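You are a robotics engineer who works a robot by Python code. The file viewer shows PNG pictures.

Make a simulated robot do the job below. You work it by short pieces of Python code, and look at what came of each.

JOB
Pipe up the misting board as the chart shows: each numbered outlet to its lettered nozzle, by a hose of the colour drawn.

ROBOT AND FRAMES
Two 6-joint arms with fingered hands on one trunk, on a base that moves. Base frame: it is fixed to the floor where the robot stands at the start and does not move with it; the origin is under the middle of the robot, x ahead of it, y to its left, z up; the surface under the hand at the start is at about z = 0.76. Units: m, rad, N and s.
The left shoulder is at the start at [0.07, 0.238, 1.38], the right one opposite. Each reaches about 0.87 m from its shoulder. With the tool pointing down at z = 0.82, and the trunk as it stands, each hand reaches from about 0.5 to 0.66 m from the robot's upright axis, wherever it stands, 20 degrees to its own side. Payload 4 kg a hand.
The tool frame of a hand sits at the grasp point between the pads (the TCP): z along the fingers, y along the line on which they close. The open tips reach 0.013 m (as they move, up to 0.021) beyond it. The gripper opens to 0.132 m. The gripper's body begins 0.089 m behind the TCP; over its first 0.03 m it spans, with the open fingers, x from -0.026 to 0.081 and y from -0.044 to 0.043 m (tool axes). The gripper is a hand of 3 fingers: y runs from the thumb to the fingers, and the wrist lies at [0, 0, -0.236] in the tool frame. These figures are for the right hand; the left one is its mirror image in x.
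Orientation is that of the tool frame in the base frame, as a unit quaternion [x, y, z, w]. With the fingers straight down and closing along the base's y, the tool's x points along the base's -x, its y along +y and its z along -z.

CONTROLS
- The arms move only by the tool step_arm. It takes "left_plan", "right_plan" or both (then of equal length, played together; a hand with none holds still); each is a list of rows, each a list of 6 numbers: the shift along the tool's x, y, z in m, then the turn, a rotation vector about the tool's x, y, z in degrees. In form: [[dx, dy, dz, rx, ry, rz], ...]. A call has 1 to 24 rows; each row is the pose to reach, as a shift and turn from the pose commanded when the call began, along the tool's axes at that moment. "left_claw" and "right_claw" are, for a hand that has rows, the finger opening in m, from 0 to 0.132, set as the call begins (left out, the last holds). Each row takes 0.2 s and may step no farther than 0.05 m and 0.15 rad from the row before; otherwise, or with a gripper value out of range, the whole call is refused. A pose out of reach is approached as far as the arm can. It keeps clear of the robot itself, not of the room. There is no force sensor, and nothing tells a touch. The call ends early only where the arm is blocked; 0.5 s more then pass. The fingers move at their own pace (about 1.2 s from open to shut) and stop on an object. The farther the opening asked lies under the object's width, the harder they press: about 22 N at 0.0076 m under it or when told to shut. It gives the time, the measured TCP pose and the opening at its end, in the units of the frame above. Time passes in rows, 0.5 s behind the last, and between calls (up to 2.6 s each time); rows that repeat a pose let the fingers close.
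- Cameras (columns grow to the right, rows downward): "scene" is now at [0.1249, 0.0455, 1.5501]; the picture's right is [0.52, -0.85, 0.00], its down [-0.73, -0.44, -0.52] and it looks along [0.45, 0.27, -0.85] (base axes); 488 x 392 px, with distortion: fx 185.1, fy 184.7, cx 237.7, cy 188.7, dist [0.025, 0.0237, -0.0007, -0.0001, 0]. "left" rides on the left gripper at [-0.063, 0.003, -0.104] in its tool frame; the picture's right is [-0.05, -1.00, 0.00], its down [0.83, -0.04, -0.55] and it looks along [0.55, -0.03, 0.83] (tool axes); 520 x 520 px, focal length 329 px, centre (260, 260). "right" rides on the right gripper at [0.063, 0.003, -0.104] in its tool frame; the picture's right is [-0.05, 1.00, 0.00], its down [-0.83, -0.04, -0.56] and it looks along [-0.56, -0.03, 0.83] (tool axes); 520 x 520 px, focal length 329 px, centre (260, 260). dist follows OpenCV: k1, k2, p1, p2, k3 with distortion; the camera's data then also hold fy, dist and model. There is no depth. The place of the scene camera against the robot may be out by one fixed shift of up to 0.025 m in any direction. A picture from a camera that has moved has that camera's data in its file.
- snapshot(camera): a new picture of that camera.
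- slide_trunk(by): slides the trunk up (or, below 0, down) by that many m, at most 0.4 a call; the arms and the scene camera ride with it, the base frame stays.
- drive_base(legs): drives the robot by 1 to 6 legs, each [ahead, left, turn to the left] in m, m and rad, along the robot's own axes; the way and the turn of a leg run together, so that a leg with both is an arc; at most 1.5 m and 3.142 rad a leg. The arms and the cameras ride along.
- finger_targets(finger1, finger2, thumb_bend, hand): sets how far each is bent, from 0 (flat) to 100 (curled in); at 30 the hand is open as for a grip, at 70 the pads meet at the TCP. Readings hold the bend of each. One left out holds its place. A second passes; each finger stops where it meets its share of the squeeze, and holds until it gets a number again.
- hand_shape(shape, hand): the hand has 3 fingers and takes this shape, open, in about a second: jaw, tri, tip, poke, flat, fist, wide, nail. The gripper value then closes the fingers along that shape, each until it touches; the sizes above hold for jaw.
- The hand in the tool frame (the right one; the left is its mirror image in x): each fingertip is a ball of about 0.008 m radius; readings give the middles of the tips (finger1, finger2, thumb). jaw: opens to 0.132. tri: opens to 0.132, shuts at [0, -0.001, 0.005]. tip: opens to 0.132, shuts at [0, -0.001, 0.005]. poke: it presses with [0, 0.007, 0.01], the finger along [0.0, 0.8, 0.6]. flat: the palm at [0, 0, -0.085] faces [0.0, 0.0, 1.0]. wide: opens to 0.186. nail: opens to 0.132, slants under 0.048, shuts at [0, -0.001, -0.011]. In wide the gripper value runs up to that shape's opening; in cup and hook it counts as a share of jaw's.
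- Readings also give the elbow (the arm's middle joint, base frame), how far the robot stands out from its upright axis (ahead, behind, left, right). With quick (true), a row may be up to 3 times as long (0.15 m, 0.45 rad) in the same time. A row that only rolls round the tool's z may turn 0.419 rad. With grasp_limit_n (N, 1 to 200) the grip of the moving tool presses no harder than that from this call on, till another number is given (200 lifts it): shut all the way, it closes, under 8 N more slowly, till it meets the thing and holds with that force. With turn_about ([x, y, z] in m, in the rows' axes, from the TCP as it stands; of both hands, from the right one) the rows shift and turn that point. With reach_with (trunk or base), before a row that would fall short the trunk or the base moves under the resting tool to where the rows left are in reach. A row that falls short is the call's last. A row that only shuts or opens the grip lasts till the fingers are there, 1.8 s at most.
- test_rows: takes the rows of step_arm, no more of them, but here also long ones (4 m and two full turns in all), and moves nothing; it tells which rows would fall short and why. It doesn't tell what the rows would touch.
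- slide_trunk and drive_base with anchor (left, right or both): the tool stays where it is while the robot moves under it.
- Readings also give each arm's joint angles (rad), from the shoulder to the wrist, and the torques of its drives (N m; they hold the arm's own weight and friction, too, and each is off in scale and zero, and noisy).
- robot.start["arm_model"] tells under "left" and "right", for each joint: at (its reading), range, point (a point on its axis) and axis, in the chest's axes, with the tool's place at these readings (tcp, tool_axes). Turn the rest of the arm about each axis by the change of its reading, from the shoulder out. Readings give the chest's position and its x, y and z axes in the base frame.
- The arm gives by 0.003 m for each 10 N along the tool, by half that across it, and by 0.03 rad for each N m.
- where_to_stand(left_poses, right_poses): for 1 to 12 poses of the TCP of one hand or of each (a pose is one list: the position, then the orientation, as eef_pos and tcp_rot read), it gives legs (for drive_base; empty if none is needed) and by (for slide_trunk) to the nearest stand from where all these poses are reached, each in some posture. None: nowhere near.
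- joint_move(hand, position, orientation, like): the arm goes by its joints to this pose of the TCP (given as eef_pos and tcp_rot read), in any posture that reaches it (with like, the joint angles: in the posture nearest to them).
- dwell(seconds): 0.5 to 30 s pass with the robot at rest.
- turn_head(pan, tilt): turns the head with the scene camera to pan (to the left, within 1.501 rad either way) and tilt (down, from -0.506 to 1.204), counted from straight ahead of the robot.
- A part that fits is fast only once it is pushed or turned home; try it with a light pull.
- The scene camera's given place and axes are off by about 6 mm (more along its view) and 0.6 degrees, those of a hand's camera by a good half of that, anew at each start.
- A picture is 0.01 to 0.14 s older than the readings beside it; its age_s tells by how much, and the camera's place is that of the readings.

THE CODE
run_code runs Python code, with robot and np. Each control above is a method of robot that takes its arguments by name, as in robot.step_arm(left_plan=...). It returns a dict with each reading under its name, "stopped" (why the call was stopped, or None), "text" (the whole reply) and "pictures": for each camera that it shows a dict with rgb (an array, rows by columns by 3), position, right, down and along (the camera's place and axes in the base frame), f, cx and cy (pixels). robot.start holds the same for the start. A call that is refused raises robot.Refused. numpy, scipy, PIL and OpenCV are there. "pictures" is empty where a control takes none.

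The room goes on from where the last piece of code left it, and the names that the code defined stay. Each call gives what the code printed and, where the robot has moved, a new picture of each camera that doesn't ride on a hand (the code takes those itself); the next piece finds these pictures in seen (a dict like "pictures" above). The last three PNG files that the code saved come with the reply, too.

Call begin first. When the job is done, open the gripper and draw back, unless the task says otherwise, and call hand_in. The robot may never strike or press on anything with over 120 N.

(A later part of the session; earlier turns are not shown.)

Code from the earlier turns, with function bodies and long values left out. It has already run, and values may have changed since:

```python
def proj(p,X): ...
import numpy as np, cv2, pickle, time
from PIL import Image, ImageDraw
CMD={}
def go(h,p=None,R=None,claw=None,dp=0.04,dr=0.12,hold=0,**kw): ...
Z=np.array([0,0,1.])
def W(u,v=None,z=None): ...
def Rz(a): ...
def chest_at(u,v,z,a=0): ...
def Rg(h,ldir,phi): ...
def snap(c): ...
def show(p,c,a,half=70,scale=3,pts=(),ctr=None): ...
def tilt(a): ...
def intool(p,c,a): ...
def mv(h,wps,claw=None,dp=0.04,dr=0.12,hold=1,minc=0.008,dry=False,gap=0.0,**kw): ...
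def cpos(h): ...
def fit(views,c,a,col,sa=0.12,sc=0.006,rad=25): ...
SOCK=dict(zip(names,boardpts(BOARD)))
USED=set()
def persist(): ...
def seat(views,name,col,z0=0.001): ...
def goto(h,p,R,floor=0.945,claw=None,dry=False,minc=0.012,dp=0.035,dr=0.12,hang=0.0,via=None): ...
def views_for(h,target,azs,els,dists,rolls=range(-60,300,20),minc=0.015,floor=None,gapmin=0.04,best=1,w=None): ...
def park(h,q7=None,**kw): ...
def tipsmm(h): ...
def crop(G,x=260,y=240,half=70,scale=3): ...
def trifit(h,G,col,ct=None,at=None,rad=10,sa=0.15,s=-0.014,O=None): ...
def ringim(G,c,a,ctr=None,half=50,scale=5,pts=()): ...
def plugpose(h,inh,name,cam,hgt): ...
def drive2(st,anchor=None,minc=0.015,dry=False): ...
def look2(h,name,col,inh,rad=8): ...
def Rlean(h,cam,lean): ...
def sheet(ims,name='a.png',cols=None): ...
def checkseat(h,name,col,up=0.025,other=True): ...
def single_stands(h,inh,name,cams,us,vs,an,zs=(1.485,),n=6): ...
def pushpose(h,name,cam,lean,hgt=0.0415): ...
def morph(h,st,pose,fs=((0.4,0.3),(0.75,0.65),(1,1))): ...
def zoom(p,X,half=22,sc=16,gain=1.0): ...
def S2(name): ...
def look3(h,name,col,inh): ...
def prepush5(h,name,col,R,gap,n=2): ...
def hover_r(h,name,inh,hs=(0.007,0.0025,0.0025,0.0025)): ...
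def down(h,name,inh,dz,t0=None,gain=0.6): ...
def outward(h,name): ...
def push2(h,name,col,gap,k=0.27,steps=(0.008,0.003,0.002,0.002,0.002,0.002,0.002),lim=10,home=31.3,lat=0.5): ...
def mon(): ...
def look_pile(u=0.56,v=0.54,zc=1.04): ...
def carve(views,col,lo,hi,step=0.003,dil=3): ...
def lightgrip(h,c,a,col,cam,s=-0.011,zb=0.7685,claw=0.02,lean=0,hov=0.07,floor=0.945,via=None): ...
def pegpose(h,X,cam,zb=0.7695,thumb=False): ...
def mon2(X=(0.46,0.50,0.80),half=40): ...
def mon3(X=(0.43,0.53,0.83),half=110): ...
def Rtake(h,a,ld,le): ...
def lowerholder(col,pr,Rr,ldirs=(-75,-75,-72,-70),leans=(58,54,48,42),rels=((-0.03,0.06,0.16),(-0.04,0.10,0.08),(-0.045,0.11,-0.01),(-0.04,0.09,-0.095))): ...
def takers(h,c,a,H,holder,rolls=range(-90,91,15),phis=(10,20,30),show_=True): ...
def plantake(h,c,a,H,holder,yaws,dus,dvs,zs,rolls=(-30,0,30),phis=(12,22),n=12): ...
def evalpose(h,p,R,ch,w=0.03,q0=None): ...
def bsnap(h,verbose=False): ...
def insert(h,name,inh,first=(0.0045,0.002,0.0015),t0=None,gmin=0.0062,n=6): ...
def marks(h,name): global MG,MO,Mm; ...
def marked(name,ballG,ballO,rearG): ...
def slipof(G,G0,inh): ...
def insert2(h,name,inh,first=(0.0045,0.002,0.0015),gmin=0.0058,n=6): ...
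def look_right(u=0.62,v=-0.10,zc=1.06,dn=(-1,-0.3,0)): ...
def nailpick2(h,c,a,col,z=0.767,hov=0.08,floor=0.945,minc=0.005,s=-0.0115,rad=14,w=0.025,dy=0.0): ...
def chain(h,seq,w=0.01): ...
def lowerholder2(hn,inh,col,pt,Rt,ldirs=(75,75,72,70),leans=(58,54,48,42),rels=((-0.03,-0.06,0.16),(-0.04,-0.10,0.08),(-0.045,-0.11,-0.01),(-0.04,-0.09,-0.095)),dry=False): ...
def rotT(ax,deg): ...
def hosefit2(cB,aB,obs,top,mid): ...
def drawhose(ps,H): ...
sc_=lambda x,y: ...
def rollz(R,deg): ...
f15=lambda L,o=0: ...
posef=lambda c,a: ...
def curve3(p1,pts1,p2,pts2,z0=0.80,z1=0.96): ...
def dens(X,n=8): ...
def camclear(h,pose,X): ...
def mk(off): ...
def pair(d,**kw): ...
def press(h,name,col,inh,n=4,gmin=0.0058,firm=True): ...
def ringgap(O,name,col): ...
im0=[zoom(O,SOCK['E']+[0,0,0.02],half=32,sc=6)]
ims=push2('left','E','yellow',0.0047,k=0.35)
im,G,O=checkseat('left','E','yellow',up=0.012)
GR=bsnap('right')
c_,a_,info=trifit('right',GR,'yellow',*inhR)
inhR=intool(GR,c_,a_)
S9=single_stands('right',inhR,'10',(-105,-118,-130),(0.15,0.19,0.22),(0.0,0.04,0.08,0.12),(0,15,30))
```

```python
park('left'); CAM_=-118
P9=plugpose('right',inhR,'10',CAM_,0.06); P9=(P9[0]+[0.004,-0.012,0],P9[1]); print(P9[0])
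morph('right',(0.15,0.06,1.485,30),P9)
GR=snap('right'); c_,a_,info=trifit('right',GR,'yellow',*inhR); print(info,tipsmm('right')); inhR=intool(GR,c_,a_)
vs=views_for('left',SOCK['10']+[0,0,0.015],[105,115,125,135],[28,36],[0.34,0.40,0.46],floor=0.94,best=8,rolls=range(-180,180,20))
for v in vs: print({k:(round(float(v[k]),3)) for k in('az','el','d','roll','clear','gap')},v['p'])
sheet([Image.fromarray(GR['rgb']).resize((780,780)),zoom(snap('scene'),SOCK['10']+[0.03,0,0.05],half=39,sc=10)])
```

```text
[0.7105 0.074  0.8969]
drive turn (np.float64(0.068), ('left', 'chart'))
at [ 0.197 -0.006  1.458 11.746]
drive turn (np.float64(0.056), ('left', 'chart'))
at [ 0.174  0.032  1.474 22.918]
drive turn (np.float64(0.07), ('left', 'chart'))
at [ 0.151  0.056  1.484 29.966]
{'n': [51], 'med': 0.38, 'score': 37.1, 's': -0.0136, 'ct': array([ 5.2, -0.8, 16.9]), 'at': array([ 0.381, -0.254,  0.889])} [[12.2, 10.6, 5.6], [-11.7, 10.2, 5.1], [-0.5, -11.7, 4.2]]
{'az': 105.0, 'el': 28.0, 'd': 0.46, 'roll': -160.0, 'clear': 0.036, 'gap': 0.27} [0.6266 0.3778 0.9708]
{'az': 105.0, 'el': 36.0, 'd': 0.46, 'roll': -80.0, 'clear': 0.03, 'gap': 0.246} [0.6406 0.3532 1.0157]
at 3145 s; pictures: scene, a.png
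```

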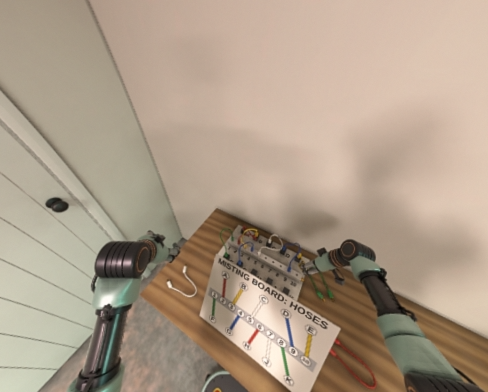

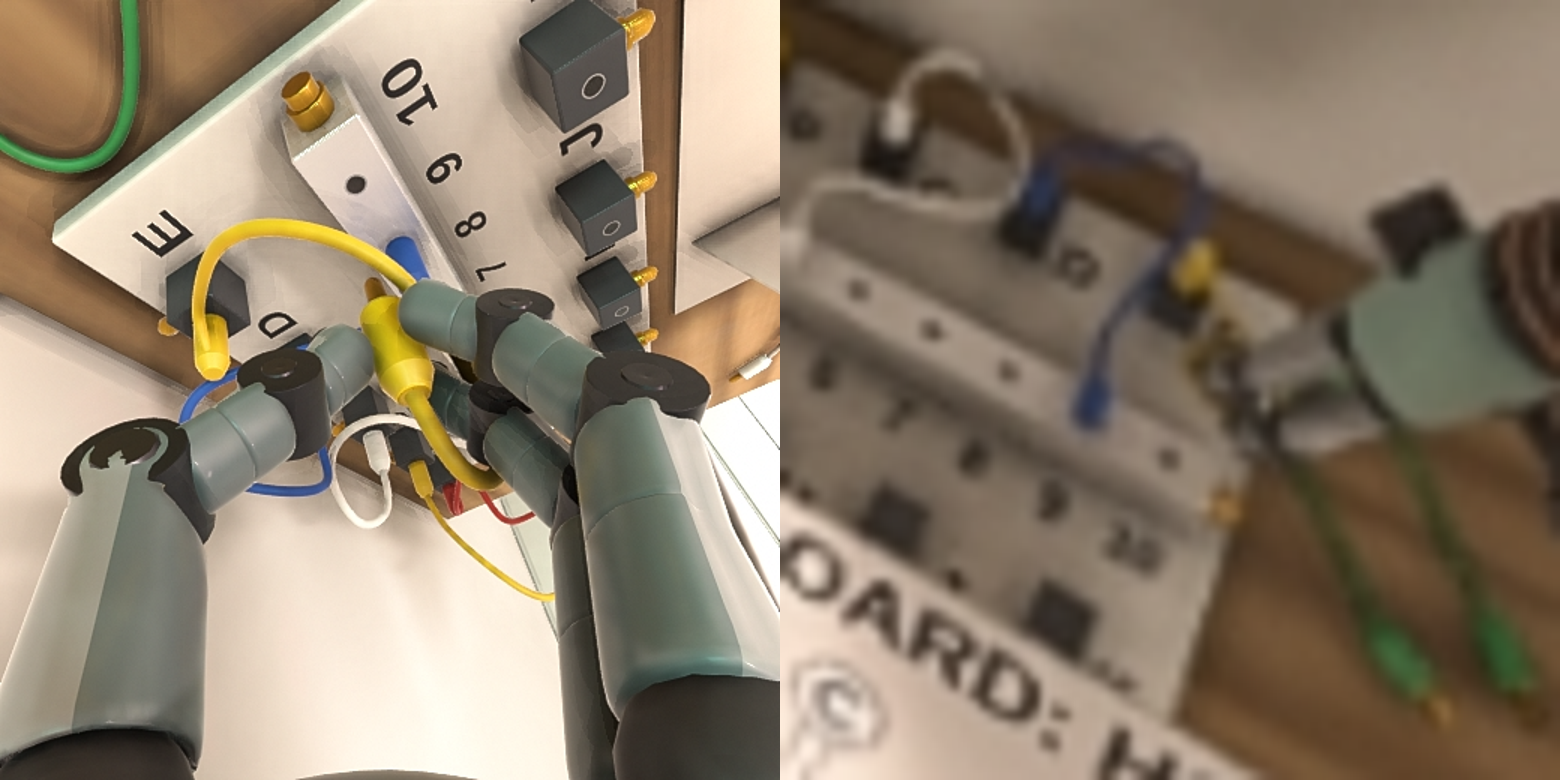

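```python
for st in ((0.17,0.0,1.485,26),(0.17,0.0,1.485,20)):
    ch=chest_at(*st[:3],np.radians(st[3])); print(st,[None if r is None else (round(float(r[1]),2),round(float(r[2]),3),r[0].round(2)) for r in (evalpose('right',*p,ch) for p in (plugpose('right',inhR,'10',CAM_,-0.02),pushpose('right','10',CAM_,0,0.022)))])
drive2((0.18,0.0,1.485,26),anchor='right')
vs=views_for('left',SOCK['10']+[0,0,0.015],[105,112,120,130],[28,36],[0.28,0.32,0.36,0.40],floor=0.94,best=6,rolls=range(-180,180,20))
for v in vs: print({k:(round(float(v[k]),3)) for k in('az','el','d','roll','clear','gap')},v['p'])
```

```text
(0.17, 0.0, 1.485, 26) [(0.31, 0.068, array([ 0.39,  0.04,  0.  ,  0.69,  0.58, -0.99, -2.51])), (0.16, 0.078, array([ 0.5 , -0.14,  0.  ,  0.65, -0.13, -1.16, -2.08]))]
(0.17, 0.0, 1.485, 20) [(0.22, 0.087, array([ 0.58, -0.05,  0.  ,  0.37,  0.54, -0.89, -2.62])), None]
at [ 0.184  0.002  1.484 25.726]
{'az': 120.0, 'el': 36.0, 'd': 0.36, 'roll': 140.0, 'clear': 0.019, 'gap': 0.139} [0.6027 0.2522 0.9551]
{'az': 105.0, 'el': 36.0, 'd': 0.4, 'roll': -140.0, 'clear': 0.041, 'gap': 0.197} [0.6478 0.3082 0.976 ]
{'az': 112.0, 'el': 36.0, 'd': 0.4, 'roll': 140.0, 'clear': 0.051, 'gap': 0.179} [0.6142 0.2947 0.9786]
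{'az': 120.0, 'el': 36.0, 'd': 0.4, 'roll': 140.0, 'clear': 0.019, 'gap': 0.174} [0.5865 0.2803 0.9786]
at 3148 s; pictures: scene
```

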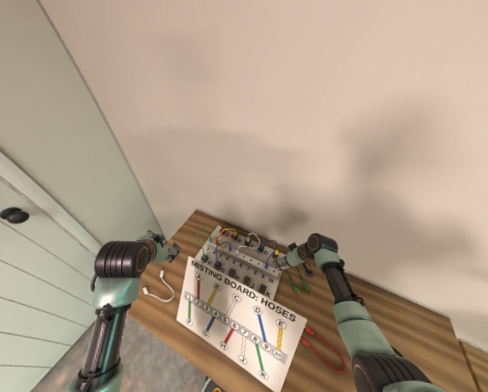

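```python
v=vs[0]; goto('left',v['p'],v['R'],claw=0.10,floor=0.94); go('left',hold=2); O=bsnap('left'); G=bsnap('right'); print(O['holes'],G['holes'])
m=proj(O,W(SOCK['10']+[0.03,0,0.04]))[0].astype(int); sheet([crop(O,m[0],m[1],90,4.33),Image.fromarray(G['rgb']).resize((780,780))]); print(m)
```

```text
['7', '8', '10', 'H', 'J', 'K'] ['10', 'H', 'J', 'K']
[262 297]
at 3153 s; pictures: scene, a.png
```

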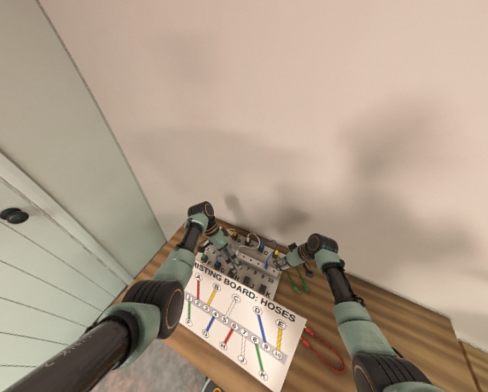

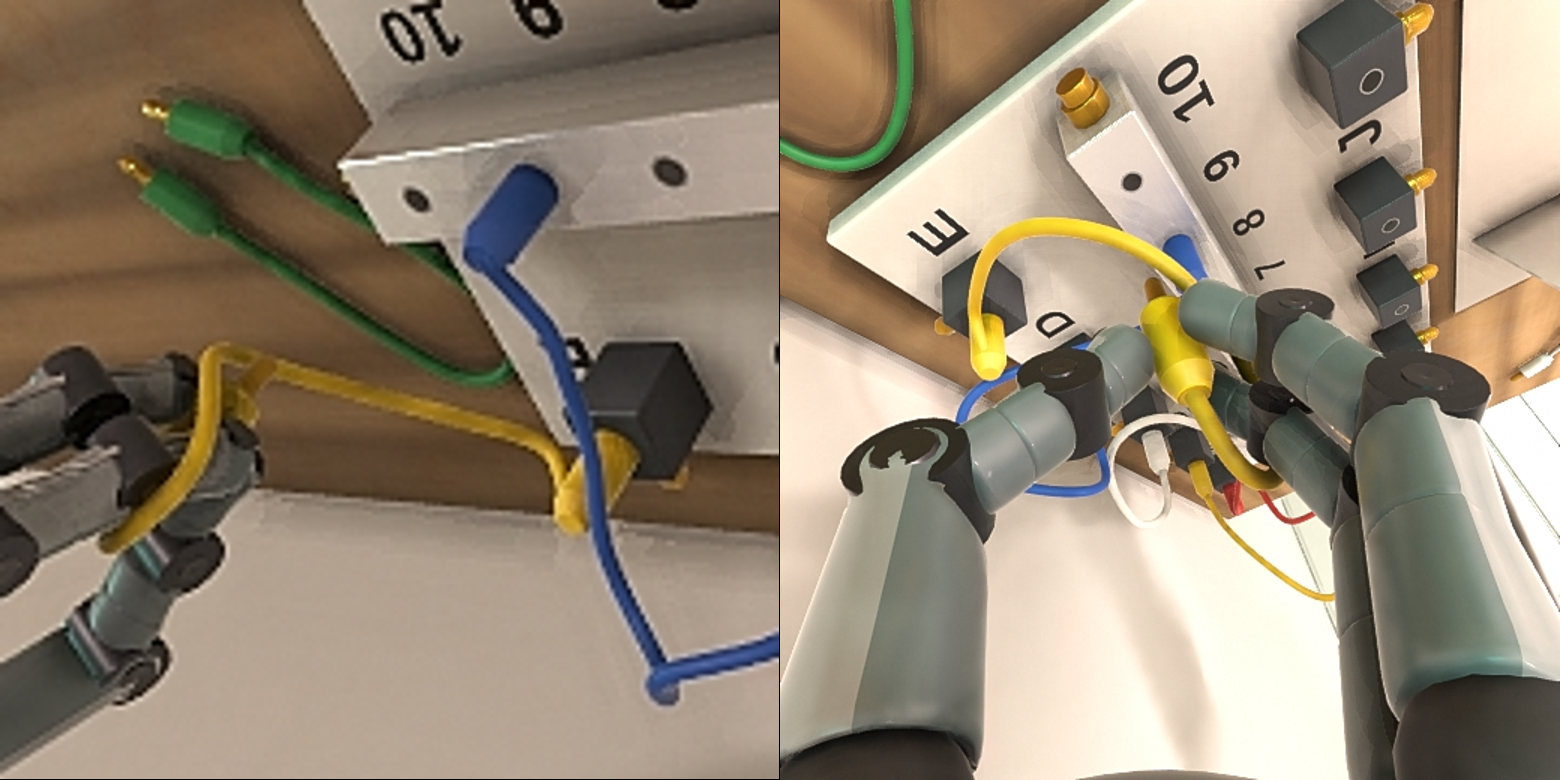

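```python
fo=lambda L:[(172+x/4.33,207+y/4.33) for x,y in L]
YH=curve3(O,fo([(205,420),(215,355),(280,372),(400,405),(520,440),(555,460)]),G,f15([(1250,375),(1225,320),(1190,275),(1110,235),(1040,222),(995,245),(975,300),(985,345)],780))
ims=[]
for hg in (0.035,0.016):
    P9=plugpose('right',inhR,'10',-124,hg); mv('right',[(P9[0]+[0,-0.006*hg/0.035,0],P9[1])],dp=0.006,dr=0.04,hold=2,minc=0.003); O=bsnap('left'); G=bsnap('right'); print(trifit('right',G,'yellow',*inhR,rad=0)[2])
    ims+=[crop(O,m[0],m[1],65,4),crop(G,240,200,130,2)]
sheet(ims,cols=2)
```

```text
(219.34411085450347, 303.9976905311778) [0.694 0.097 0.897] 2.3
(221.65357967667435, 288.986143187067) [0.702 0.066 0.867] 0.5
(236.66512702078523, 292.9122401847575) [0.695 0.107 0.881] 0.6
(264.378752886836, 300.5334872979215) [0.754 0.069 0.83 ] 1.6
(292.0923787528868, 308.6166281755196) [0.78  0.088 0.816] 1.1
(300.175519630485, 313.23556581986145) [0.786 0.098 0.817] 0.1
{'n': [53], 'med': 0.43, 'score': 36.0, 's': -0.0139, 'ct': array([ 5.1, -0.6, 17.3]), 'at': array([ 0.374, -0.248,  0.894])}
{'n': [50], 'med': 0.47, 'score': 33.2, 's': -0.0141, 'ct': array([ 4.9, -0.7, 17.7]), 'at': array([ 0.348, -0.261,  0.9  ])}
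at 3157 s; pictures: scene, a.png
```

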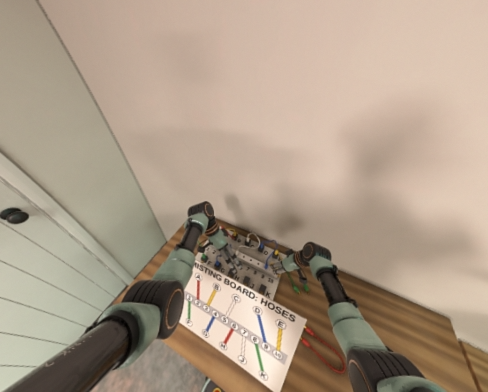

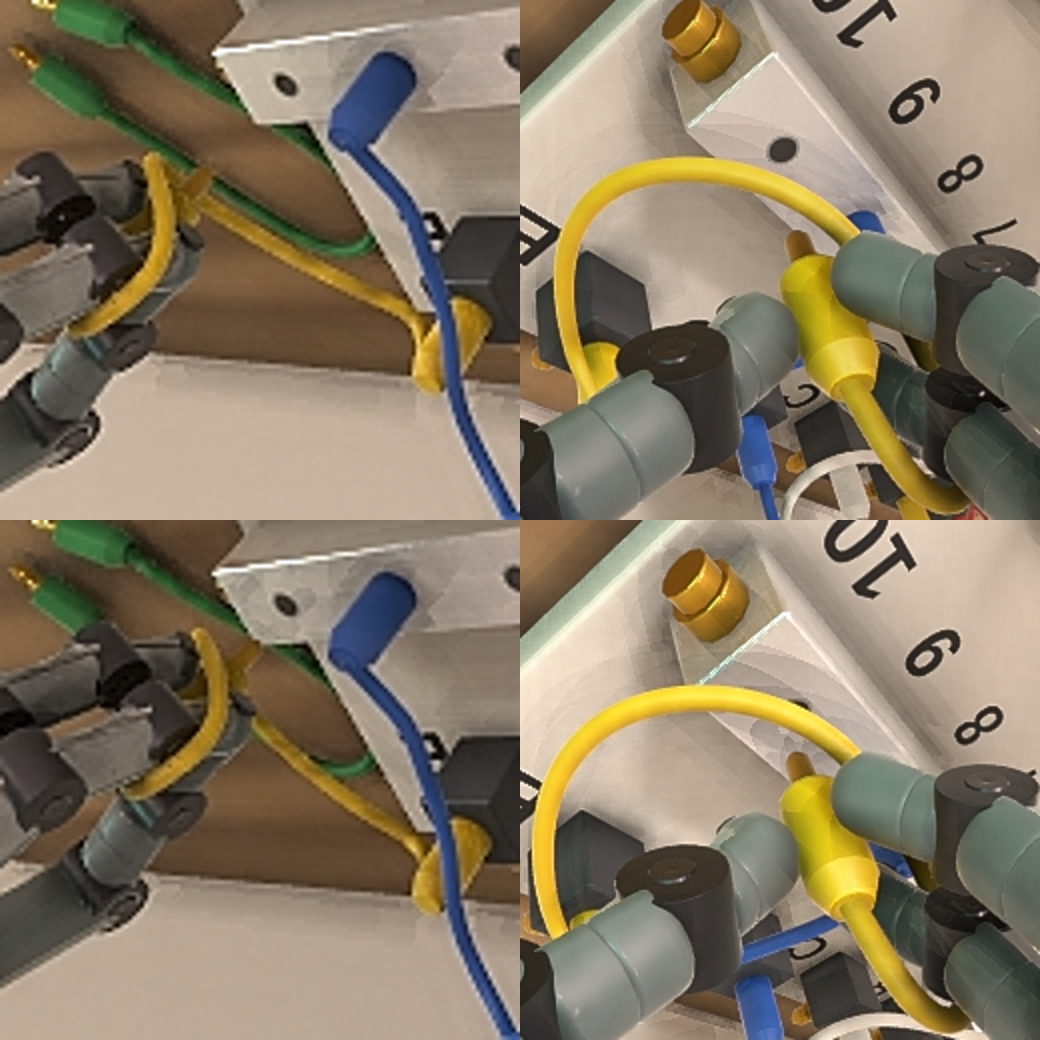

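```python
inhR=intool(G,*trifit('right',G,'yellow',*inhR,rad=0)[:2])
c,a,inh2,ims,O,G=look3('right','10','yellow',inhR); c,a,inh2,ims2,O,G=look2('right','10','yellow',inh2,rad=3); print(G['holes'],O['holes']); sheet(ims+ims2,'b.png',cols=4); marks('right','10')
```

```text
tip [ 2.5 -2.4 14.3] tilt 3.1 [ 0.04   0.036 -0.999] inh [ 4.7 -0.9 17.6] [ 0.33 -0.26  0.9 ] t-cmd [ 1.5 -0.8 -1.3] 51.2 3 6
tip [ 0.4  3.  18.6] tilt 15.8 inh [ 0.8  1.1 15.6] [0.29 0.   0.96] t-cmd [ 1.5 -0.8 -1.3] 23.1 [-0.  -0.9 -0.2  0.3 -0.  -0.4] 3 6
['H', 'J', 'K'] ['7', '8', '10', 'H', 'J', 'K']
at 3164 s; pictures: b.png, a.png
```

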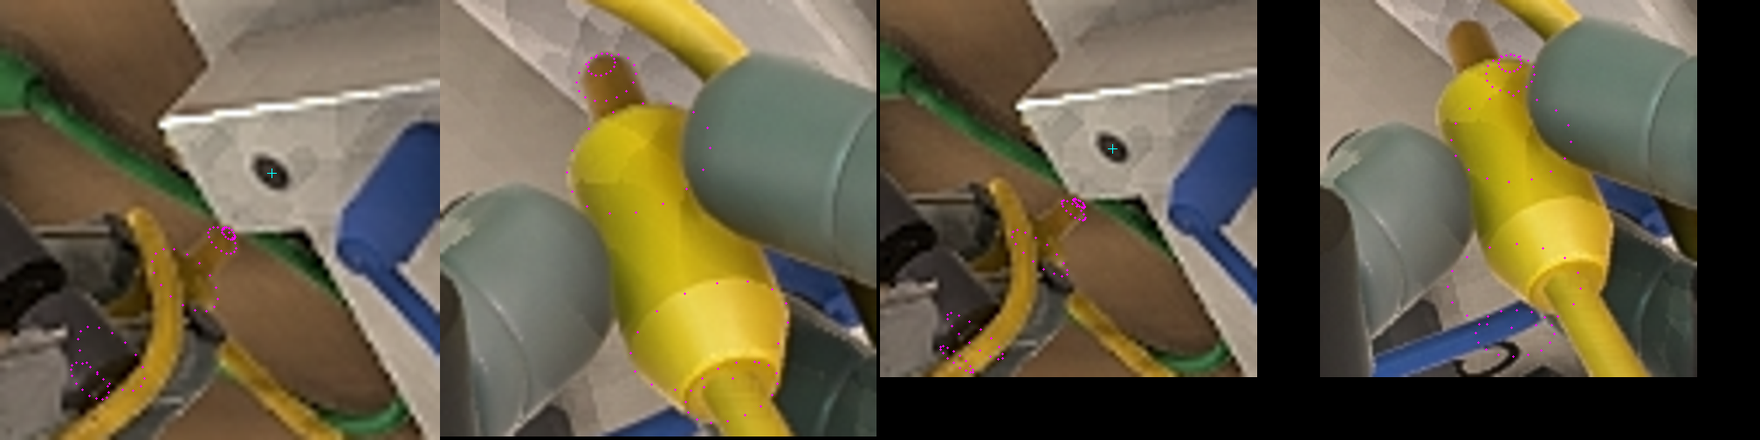

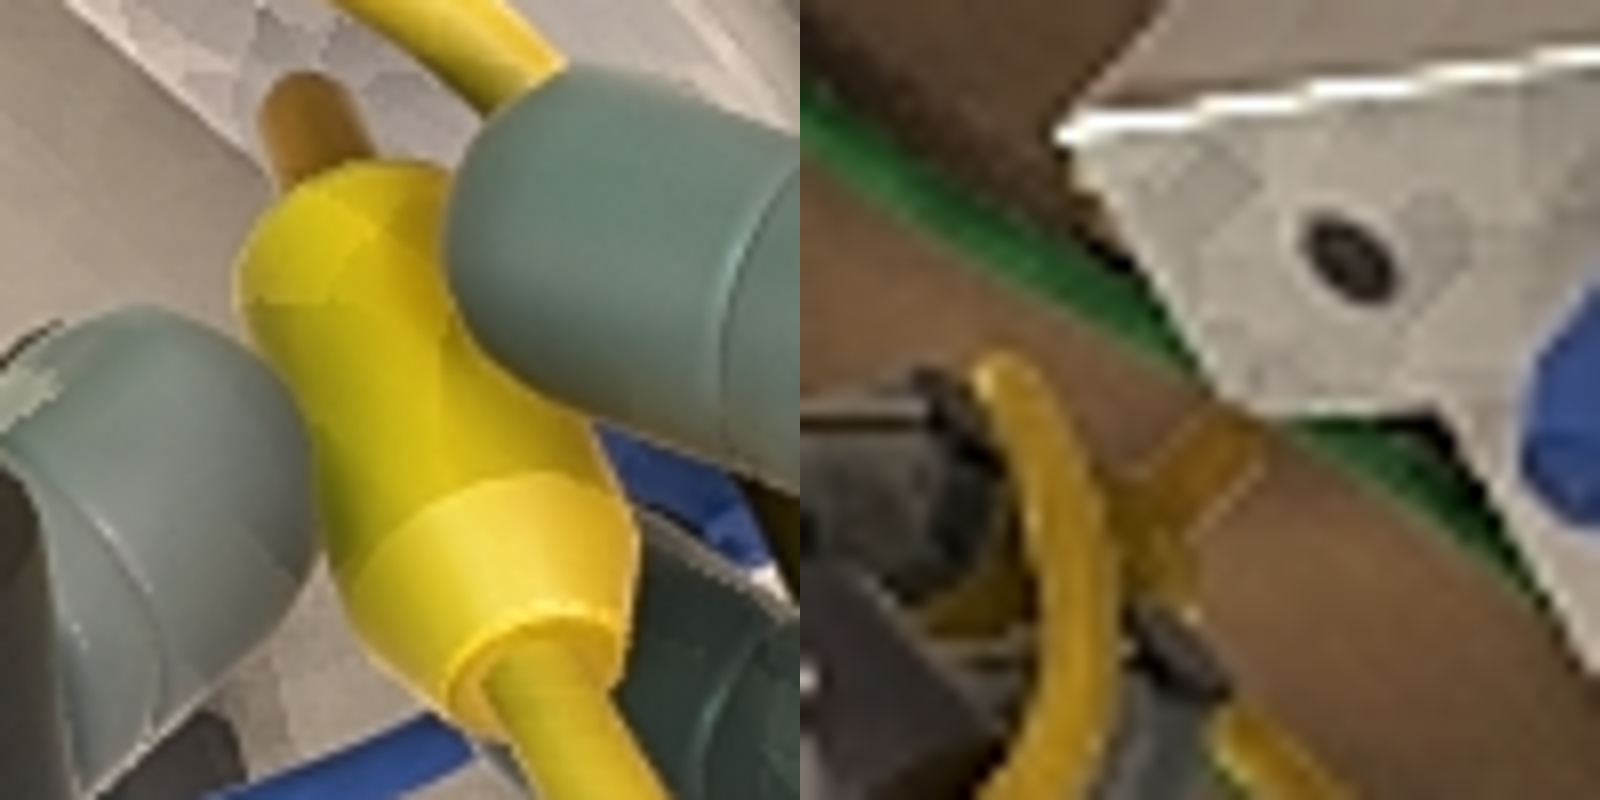

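```python
c,a,inhR=marked('10',(310,120),(1216,452),(537,680)); c,a,ims=hover_r('right','10',inhR); sheet(ims)
```

```text
res [array([-0.4,  0.6]), array([-0.1, -0.3])]
tip [ 2.7 -2.4 14.3] (np.float64(4.1), np.float64(41.0)) [ 4.8 -1.  17.5] [ 0.318 -0.271  0.909]
tip [-0.8 -0.1  7.6] 0.3 ['H', 'J', 'K']
tip [ 0.2 -0.7  2.2] 0.4 ['H', 'J', 'K']
tip [ 0.2 -0.5  2.1] 0.4 ['H', 'J', 'K']
at 3172 s; pictures: scene, a.png
```

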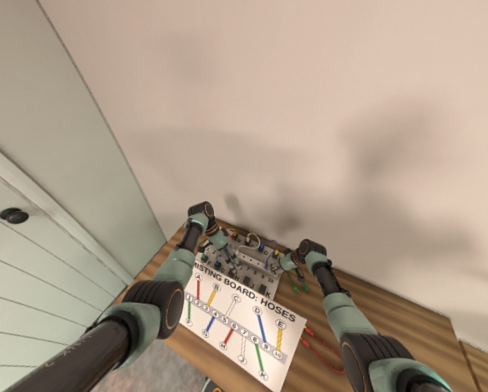

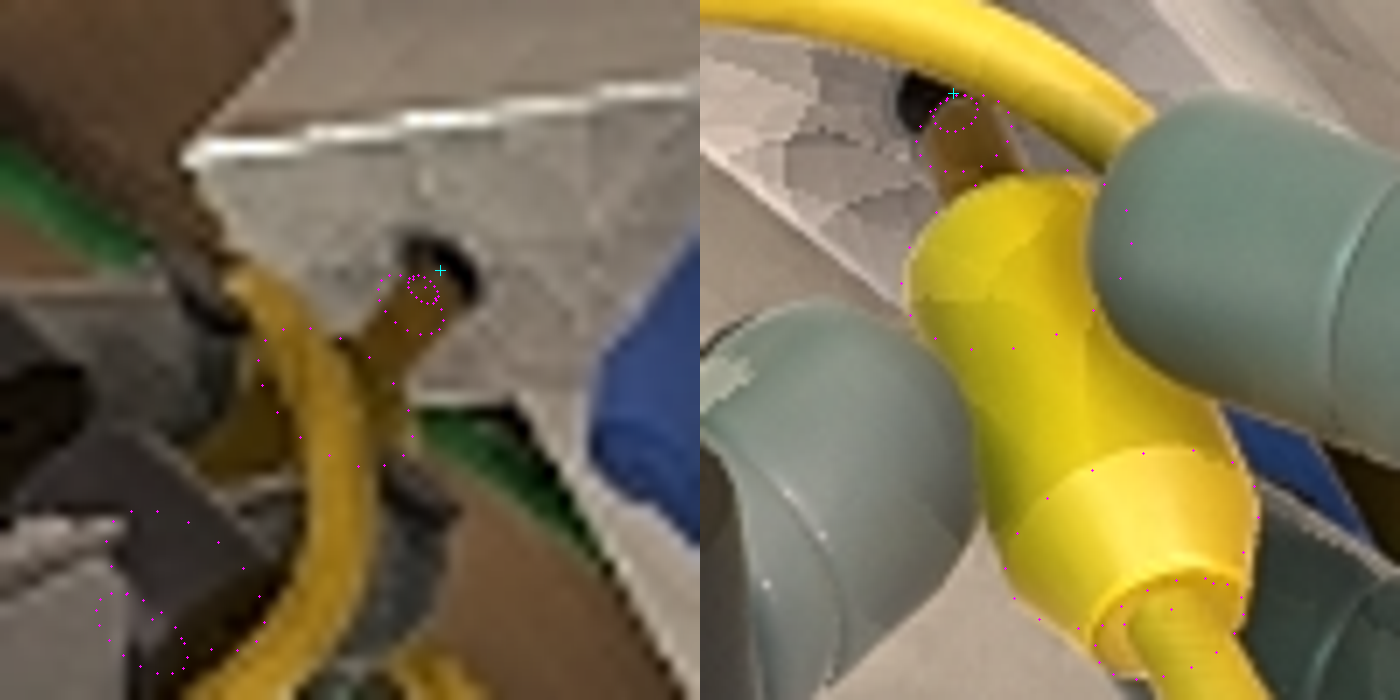

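```python
mv('right',[(cpos('right')+[0.0003,-0.0007,0],None)],dp=0.002,hold=2,minc=0.003)
g,ims=insert2('right','10',inhR,n=3); sheet(ims,cols=4)
```

```text
gap 23.3 (0.75) rigid [ 0.1 -0.4 11.7] tq 5.72 [ 10.6  10.2 -11.6] ['H', 'J', 'K']
    slip 0.3 side 0.3 px (0.97) -> gap 12.0
gap 22.7 (0.77) rigid [ 0.3 -0.3  9.8] tq 4.87 [ 10.6  10.2 -11.6] ['H', 'J', 'K']
    slip 0.8 side 0.7 px (0.97) -> gap 10.6
gap 21.5 (0.81) rigid [0.3 0.  9.1] tq 5.01 [ 10.6  10.2 -11.3] ['J', 'K']
    slip 1.3 side 1.7 px (0.97) -> gap 10.4
firm [[11.6, 9.7, 5.0], [-11.8, 9.2, 5.3], [0.2, -9.9, 3.1]]
gap 21.7 (0.80) rigid [ 0.5 -0.2  8.1] tq 4.69 [ 9.7  9.2 -9.9] ['J', 'K']
    slip 1.3 side 3.3 px (0.87) -> gap 9.4
gap 21.9 (0.80) rigid [ 0.5 -0.1  6. ] tq 5.28 [ 9.7  9.2 -9.9] ['H', 'J', 'K']
    slip 1.3 side 3.3 px (0.88) -> gap 7.2
gap 20.9 (0.80) rigid [ 0.6 -0.3  4.8] tq 4.21 [ 9.7  9.2 -9.9] ['H', 'J', 'K']
    slip 1.4 side 3.7 px (0.89) -> gap 6.3
at 3182 s; pictures: scene, a.png
```

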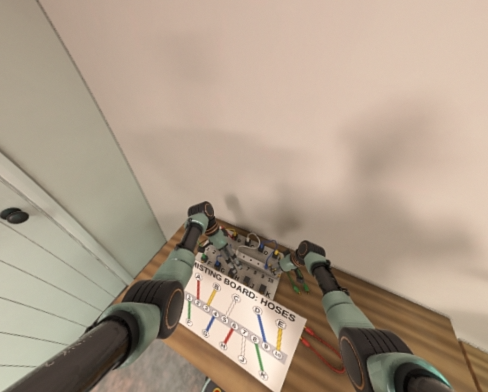

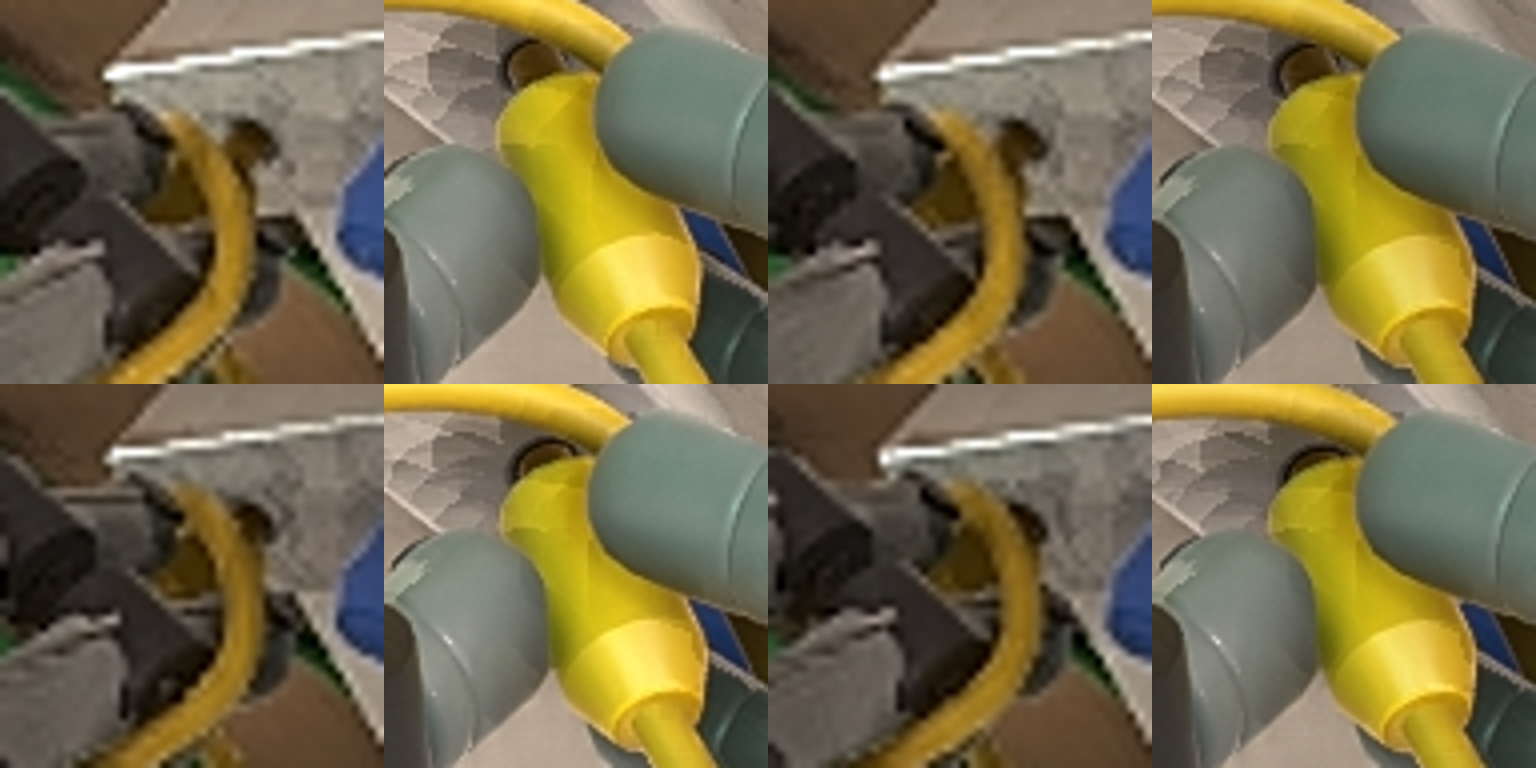

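```python
G0=snap('right'); gp,gr,im=down('right','10',inhR,0.0016); print(np.round(slipof(snap('right'),G0,inhR),4))
mv('right',[(cpos('right')+[0,0,0.0015],None)],dp=0.002,hold=1,minc=0.003); go('right',claw=0.02,hold=2,grasp_limit_n=200); G=bsnap('right'); O=bsnap('left'); ims=[crop(G,260,220,130,2),zoom(O,SOCK['10']+[0,0,0.025],half=52,sc=5)]
sheet(im+ims,cols=4); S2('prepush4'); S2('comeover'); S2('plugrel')
```

```text
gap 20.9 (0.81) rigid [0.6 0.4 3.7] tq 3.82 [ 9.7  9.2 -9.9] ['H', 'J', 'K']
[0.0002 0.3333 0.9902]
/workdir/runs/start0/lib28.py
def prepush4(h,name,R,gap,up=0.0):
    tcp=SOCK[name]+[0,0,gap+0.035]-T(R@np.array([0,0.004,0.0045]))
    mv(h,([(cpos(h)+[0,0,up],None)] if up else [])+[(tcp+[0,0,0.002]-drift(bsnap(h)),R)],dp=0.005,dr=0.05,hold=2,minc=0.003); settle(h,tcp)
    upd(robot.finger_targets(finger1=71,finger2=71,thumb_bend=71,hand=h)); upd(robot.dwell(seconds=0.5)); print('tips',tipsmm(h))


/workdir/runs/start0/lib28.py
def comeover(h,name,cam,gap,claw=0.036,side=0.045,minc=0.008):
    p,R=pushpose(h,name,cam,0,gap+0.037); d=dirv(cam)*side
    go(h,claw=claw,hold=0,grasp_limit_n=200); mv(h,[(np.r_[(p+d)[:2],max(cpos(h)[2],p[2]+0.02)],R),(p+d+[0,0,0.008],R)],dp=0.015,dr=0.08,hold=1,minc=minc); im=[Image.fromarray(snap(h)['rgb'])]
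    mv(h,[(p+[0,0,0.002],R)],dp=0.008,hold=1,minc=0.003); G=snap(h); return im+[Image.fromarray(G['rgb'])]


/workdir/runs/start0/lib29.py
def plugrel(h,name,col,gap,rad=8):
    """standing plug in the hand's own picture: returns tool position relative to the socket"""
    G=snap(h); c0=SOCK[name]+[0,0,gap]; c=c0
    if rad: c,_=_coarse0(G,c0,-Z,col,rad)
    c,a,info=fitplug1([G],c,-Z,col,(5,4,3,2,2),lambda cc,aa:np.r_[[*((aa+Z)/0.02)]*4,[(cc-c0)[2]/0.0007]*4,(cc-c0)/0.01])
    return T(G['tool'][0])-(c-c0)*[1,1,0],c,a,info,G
at 3185 s; pictures: scene, a.png
```

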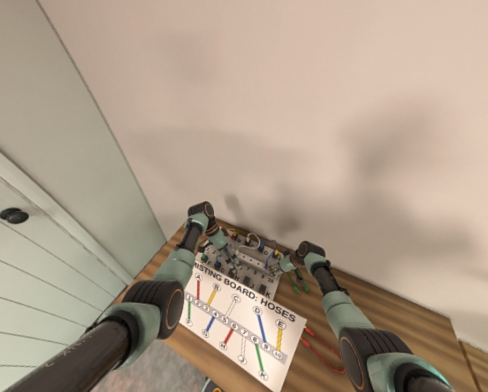

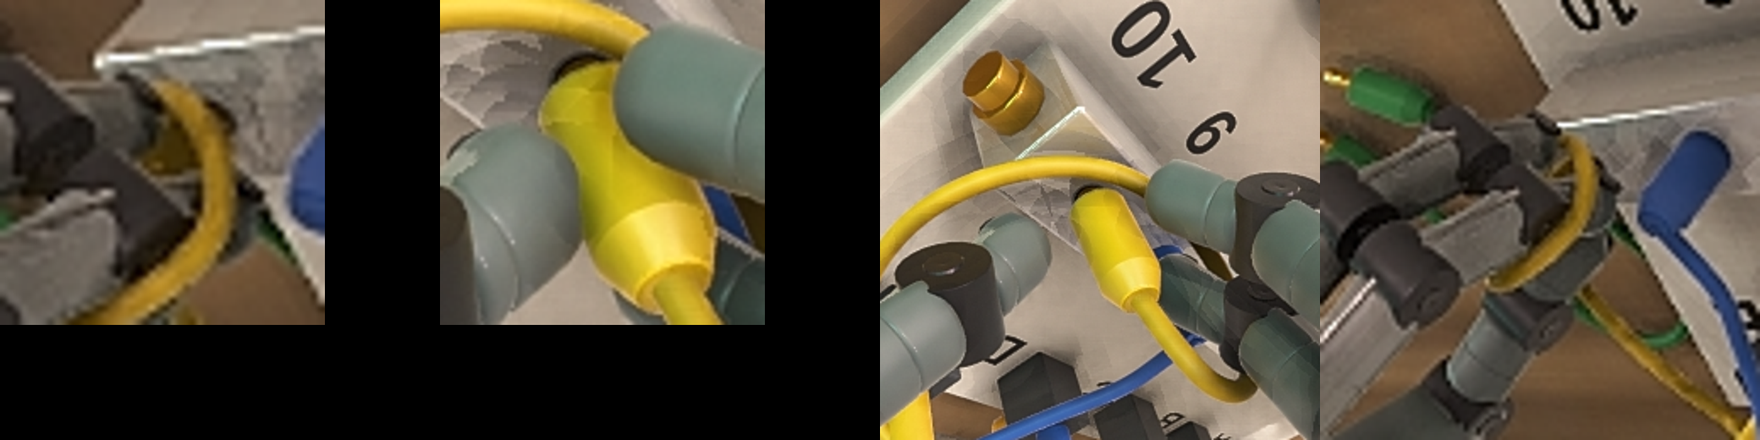

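```python
ims=[]
for w in (0.04,0.062):
    go('right',claw=w,hold=2); G=bsnap('right'); O=bsnap('left'); ims+=[crop(G,260,220,180,1.44),zoom(O,SOCK['10']+[0,0,0.025],half=65,sc=4)]
sheet(ims,cols=2)
```

```text
at 3189 s; pictures: scene, a.png
```

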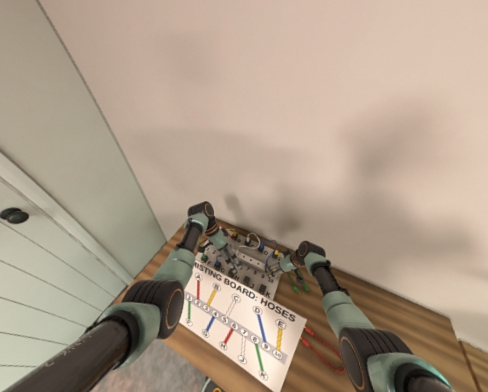

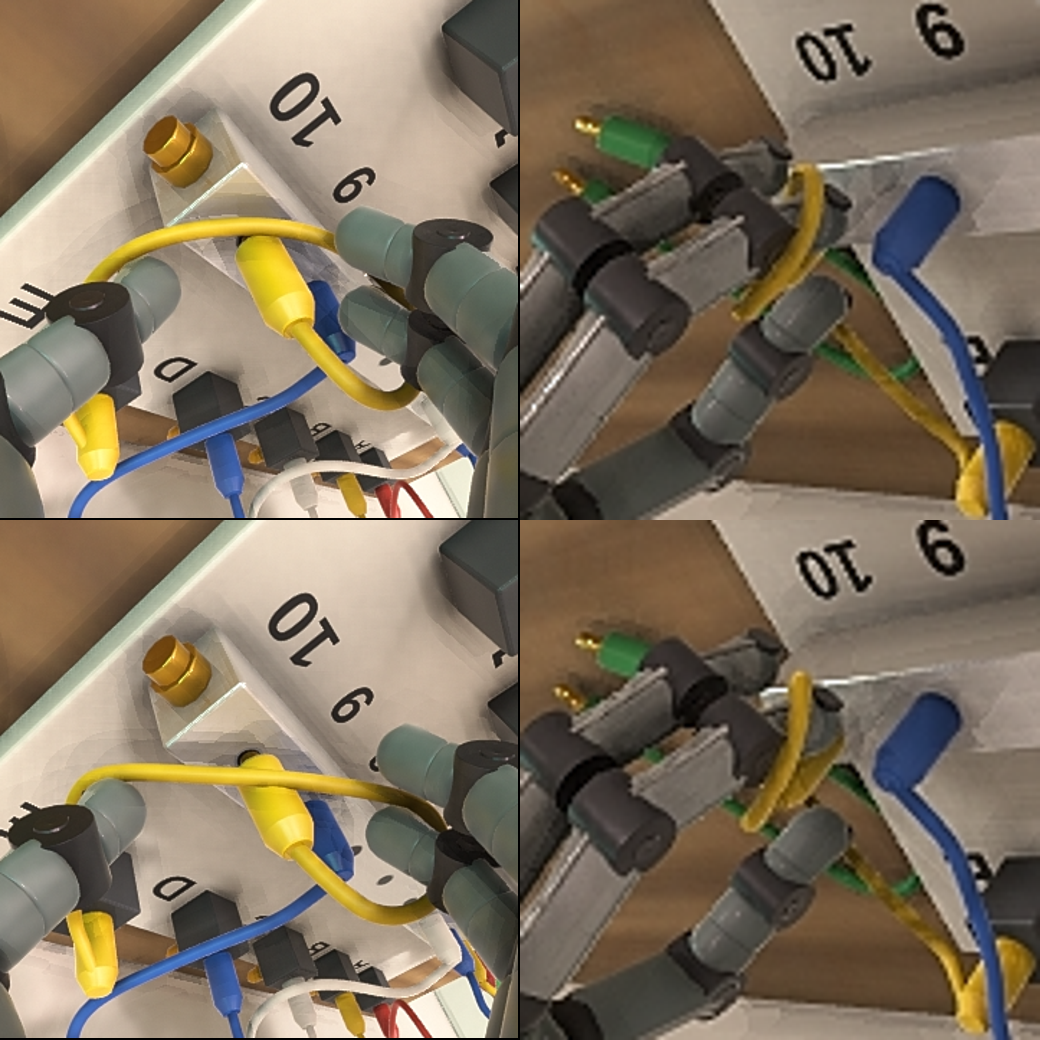

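```python
ims=[]; p0=cpos('right'); R0=CMD['right'][1]; X=SOCK['10']
for d,up in ((12,0.002),(24,0.006)):
    wp=(X+Rz(d)@(p0-X)+[0,0,up],Rz(d)@R0)
    if not mv('right',[wp],dry=True,minc=0.003): break
    mv('right',[wp],dp=0.004,dr=0.05,hold=2,minc=0.003); G=bsnap('right'); O=bsnap('left'); ims+=[crop(G,260,220,180,1.44),zoom(O,SOCK['10']+[0,0,0.025],half=65,sc=4)]
sheet(ims,cols=2)
```

```text
right err 0.0000 margin 0.28 clear 0.065 chart armgap 0.141 q [ 0.39  0.02  0.    0.76  0.49 -1.14 -2.5 ]
right err 0.0000 margin 0.30 clear 0.076 chart armgap 0.143 q [ 0.48  0.02  0.    0.63  0.48 -1.2  -2.7 ]
at 3193 s; pictures: scene, a.png
```

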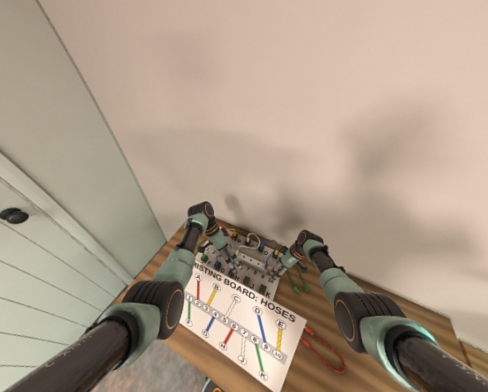

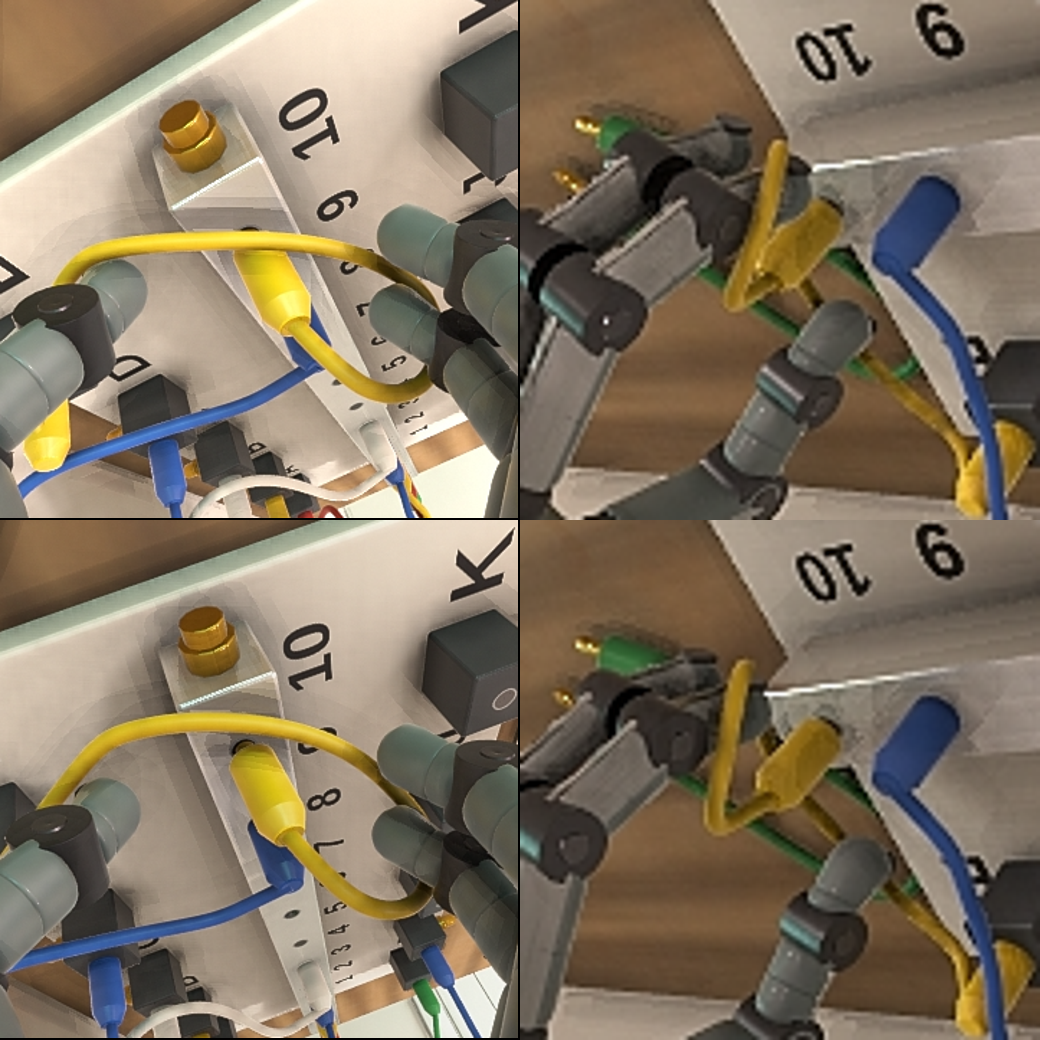

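```python
ims=[]
for w in (0.08,0.10):
    go('right',claw=w,hold=2); G=bsnap('right'); O=bsnap('left'); ims+=[crop(G,280,220,220,1.18),zoom(O,SOCK['10']+[0,0,0.025],half=65,sc=4)]
    if w==0.08: sheet(ims,cols=2); break
```

```text
at 3195 s; pictures: scene, a.png
```

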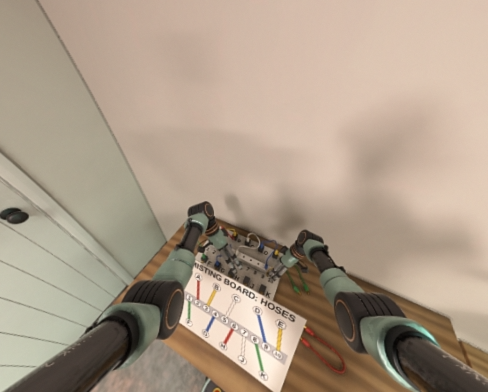

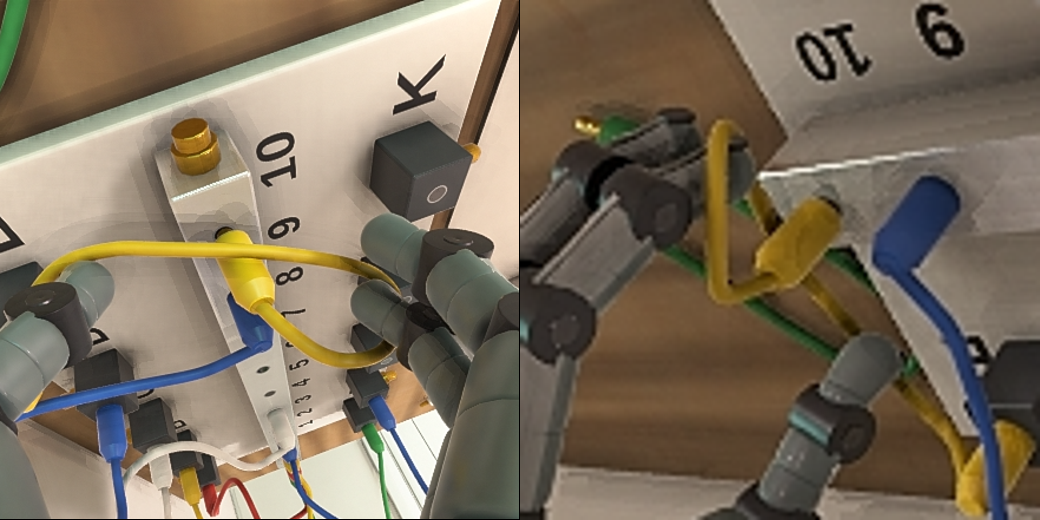

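```python
go('right',claw=0.07,hold=1); ims=[]
for k in range(2):
    mv('right',[(cpos('right')+[0,0,0.006],None)],dp=0.003,hold=2,minc=0.003); G=bsnap('right'); O=bsnap('left'); ims+=[crop(G,300,220,180,1.44),zoom(O,SOCK['10']+[0,0,0.025],half=65,sc=4)]
    cs,n=seat([O],'10','yellow',0.005); print(((cs-SOCK['10'])*1000).round(1),n)
sheet(ims,cols=2)
```

```text
[-0.6 -0.1  7.6] [23]
[-0.9 -0.1  7.7] [23]
at 3198 s; pictures: scene, a.png
```

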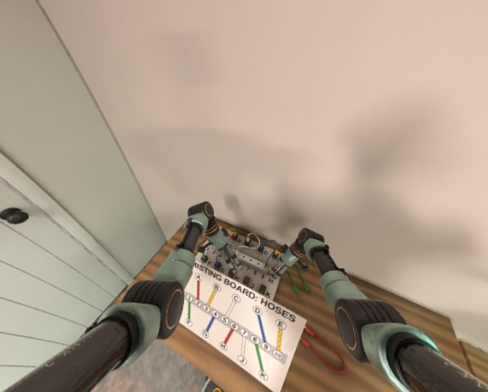

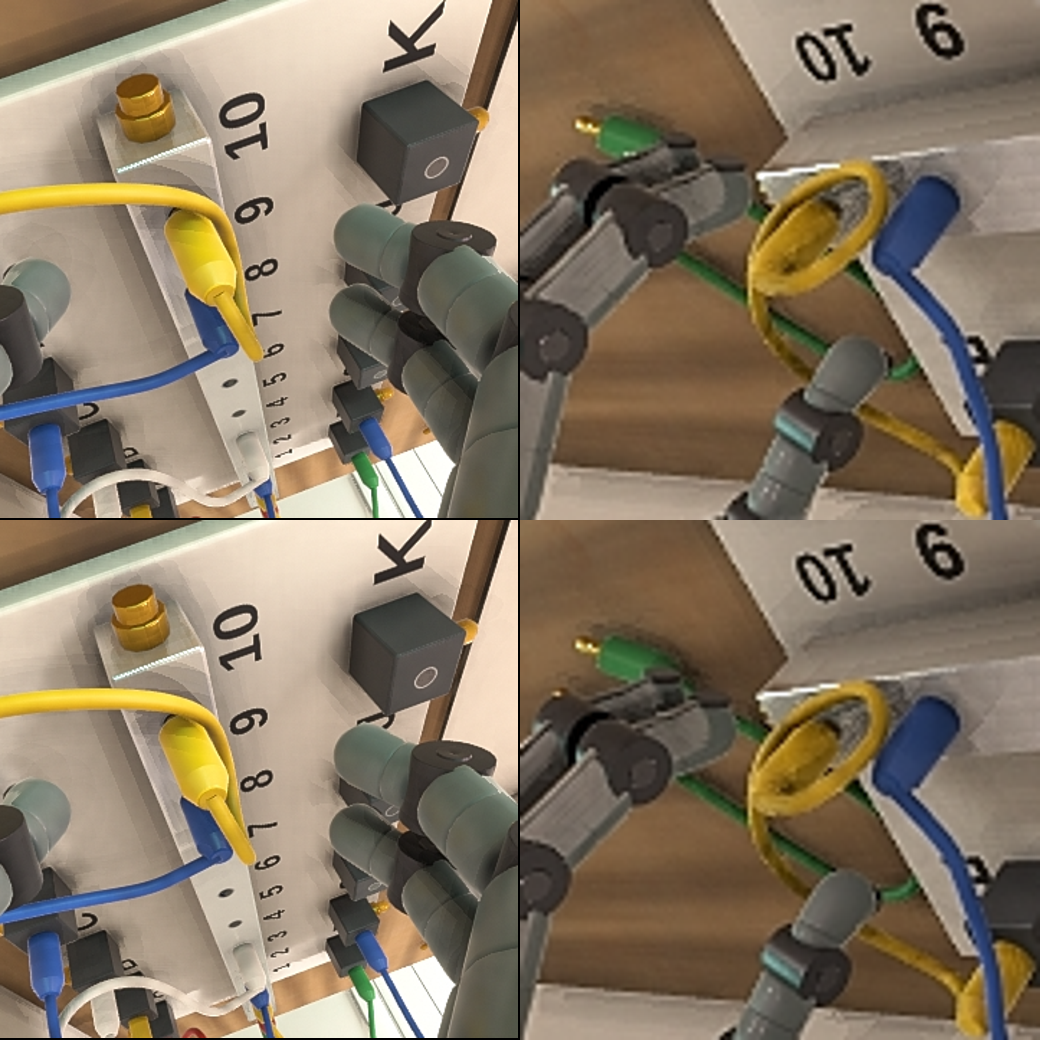

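```python
c,a,info=fit([G,O],SOCK['10']+[0,0,0.006],-Z,'yellow',rad=0,sa=0.1,sc=0.003); print(((c-SOCK['10'])*1000).round(1),tilt(a),info['score'])
ims=[ringim(G,c,a,half=40,scale=7,pts=[SOCK['10']]),ringim(O,c,a,half=28,scale=10,pts=[SOCK['10']])]
p,R=pushpose('right','10',-100,0,0.0065+0.037); print(p,cpos('right'))
mv('right',[(p,R)],dp=0.005,dr=0.05,hold=2,minc=0.003); G=bsnap('right'); O=bsnap('left'); ims+=[crop(G,260,220,140,2),zoom(O,SOCK['10']+[0,0,0.025],half=56,sc=5)]; sheet(ims,cols=2)
```

```text
[-2.6 -0.4  6.1] (np.float64(1.8), np.float64(163.0)) 71.9
[0.7079 0.0887 0.8533] [0.7052 0.0882 0.845 ]
at 3200 s; pictures: scene, a.png
```

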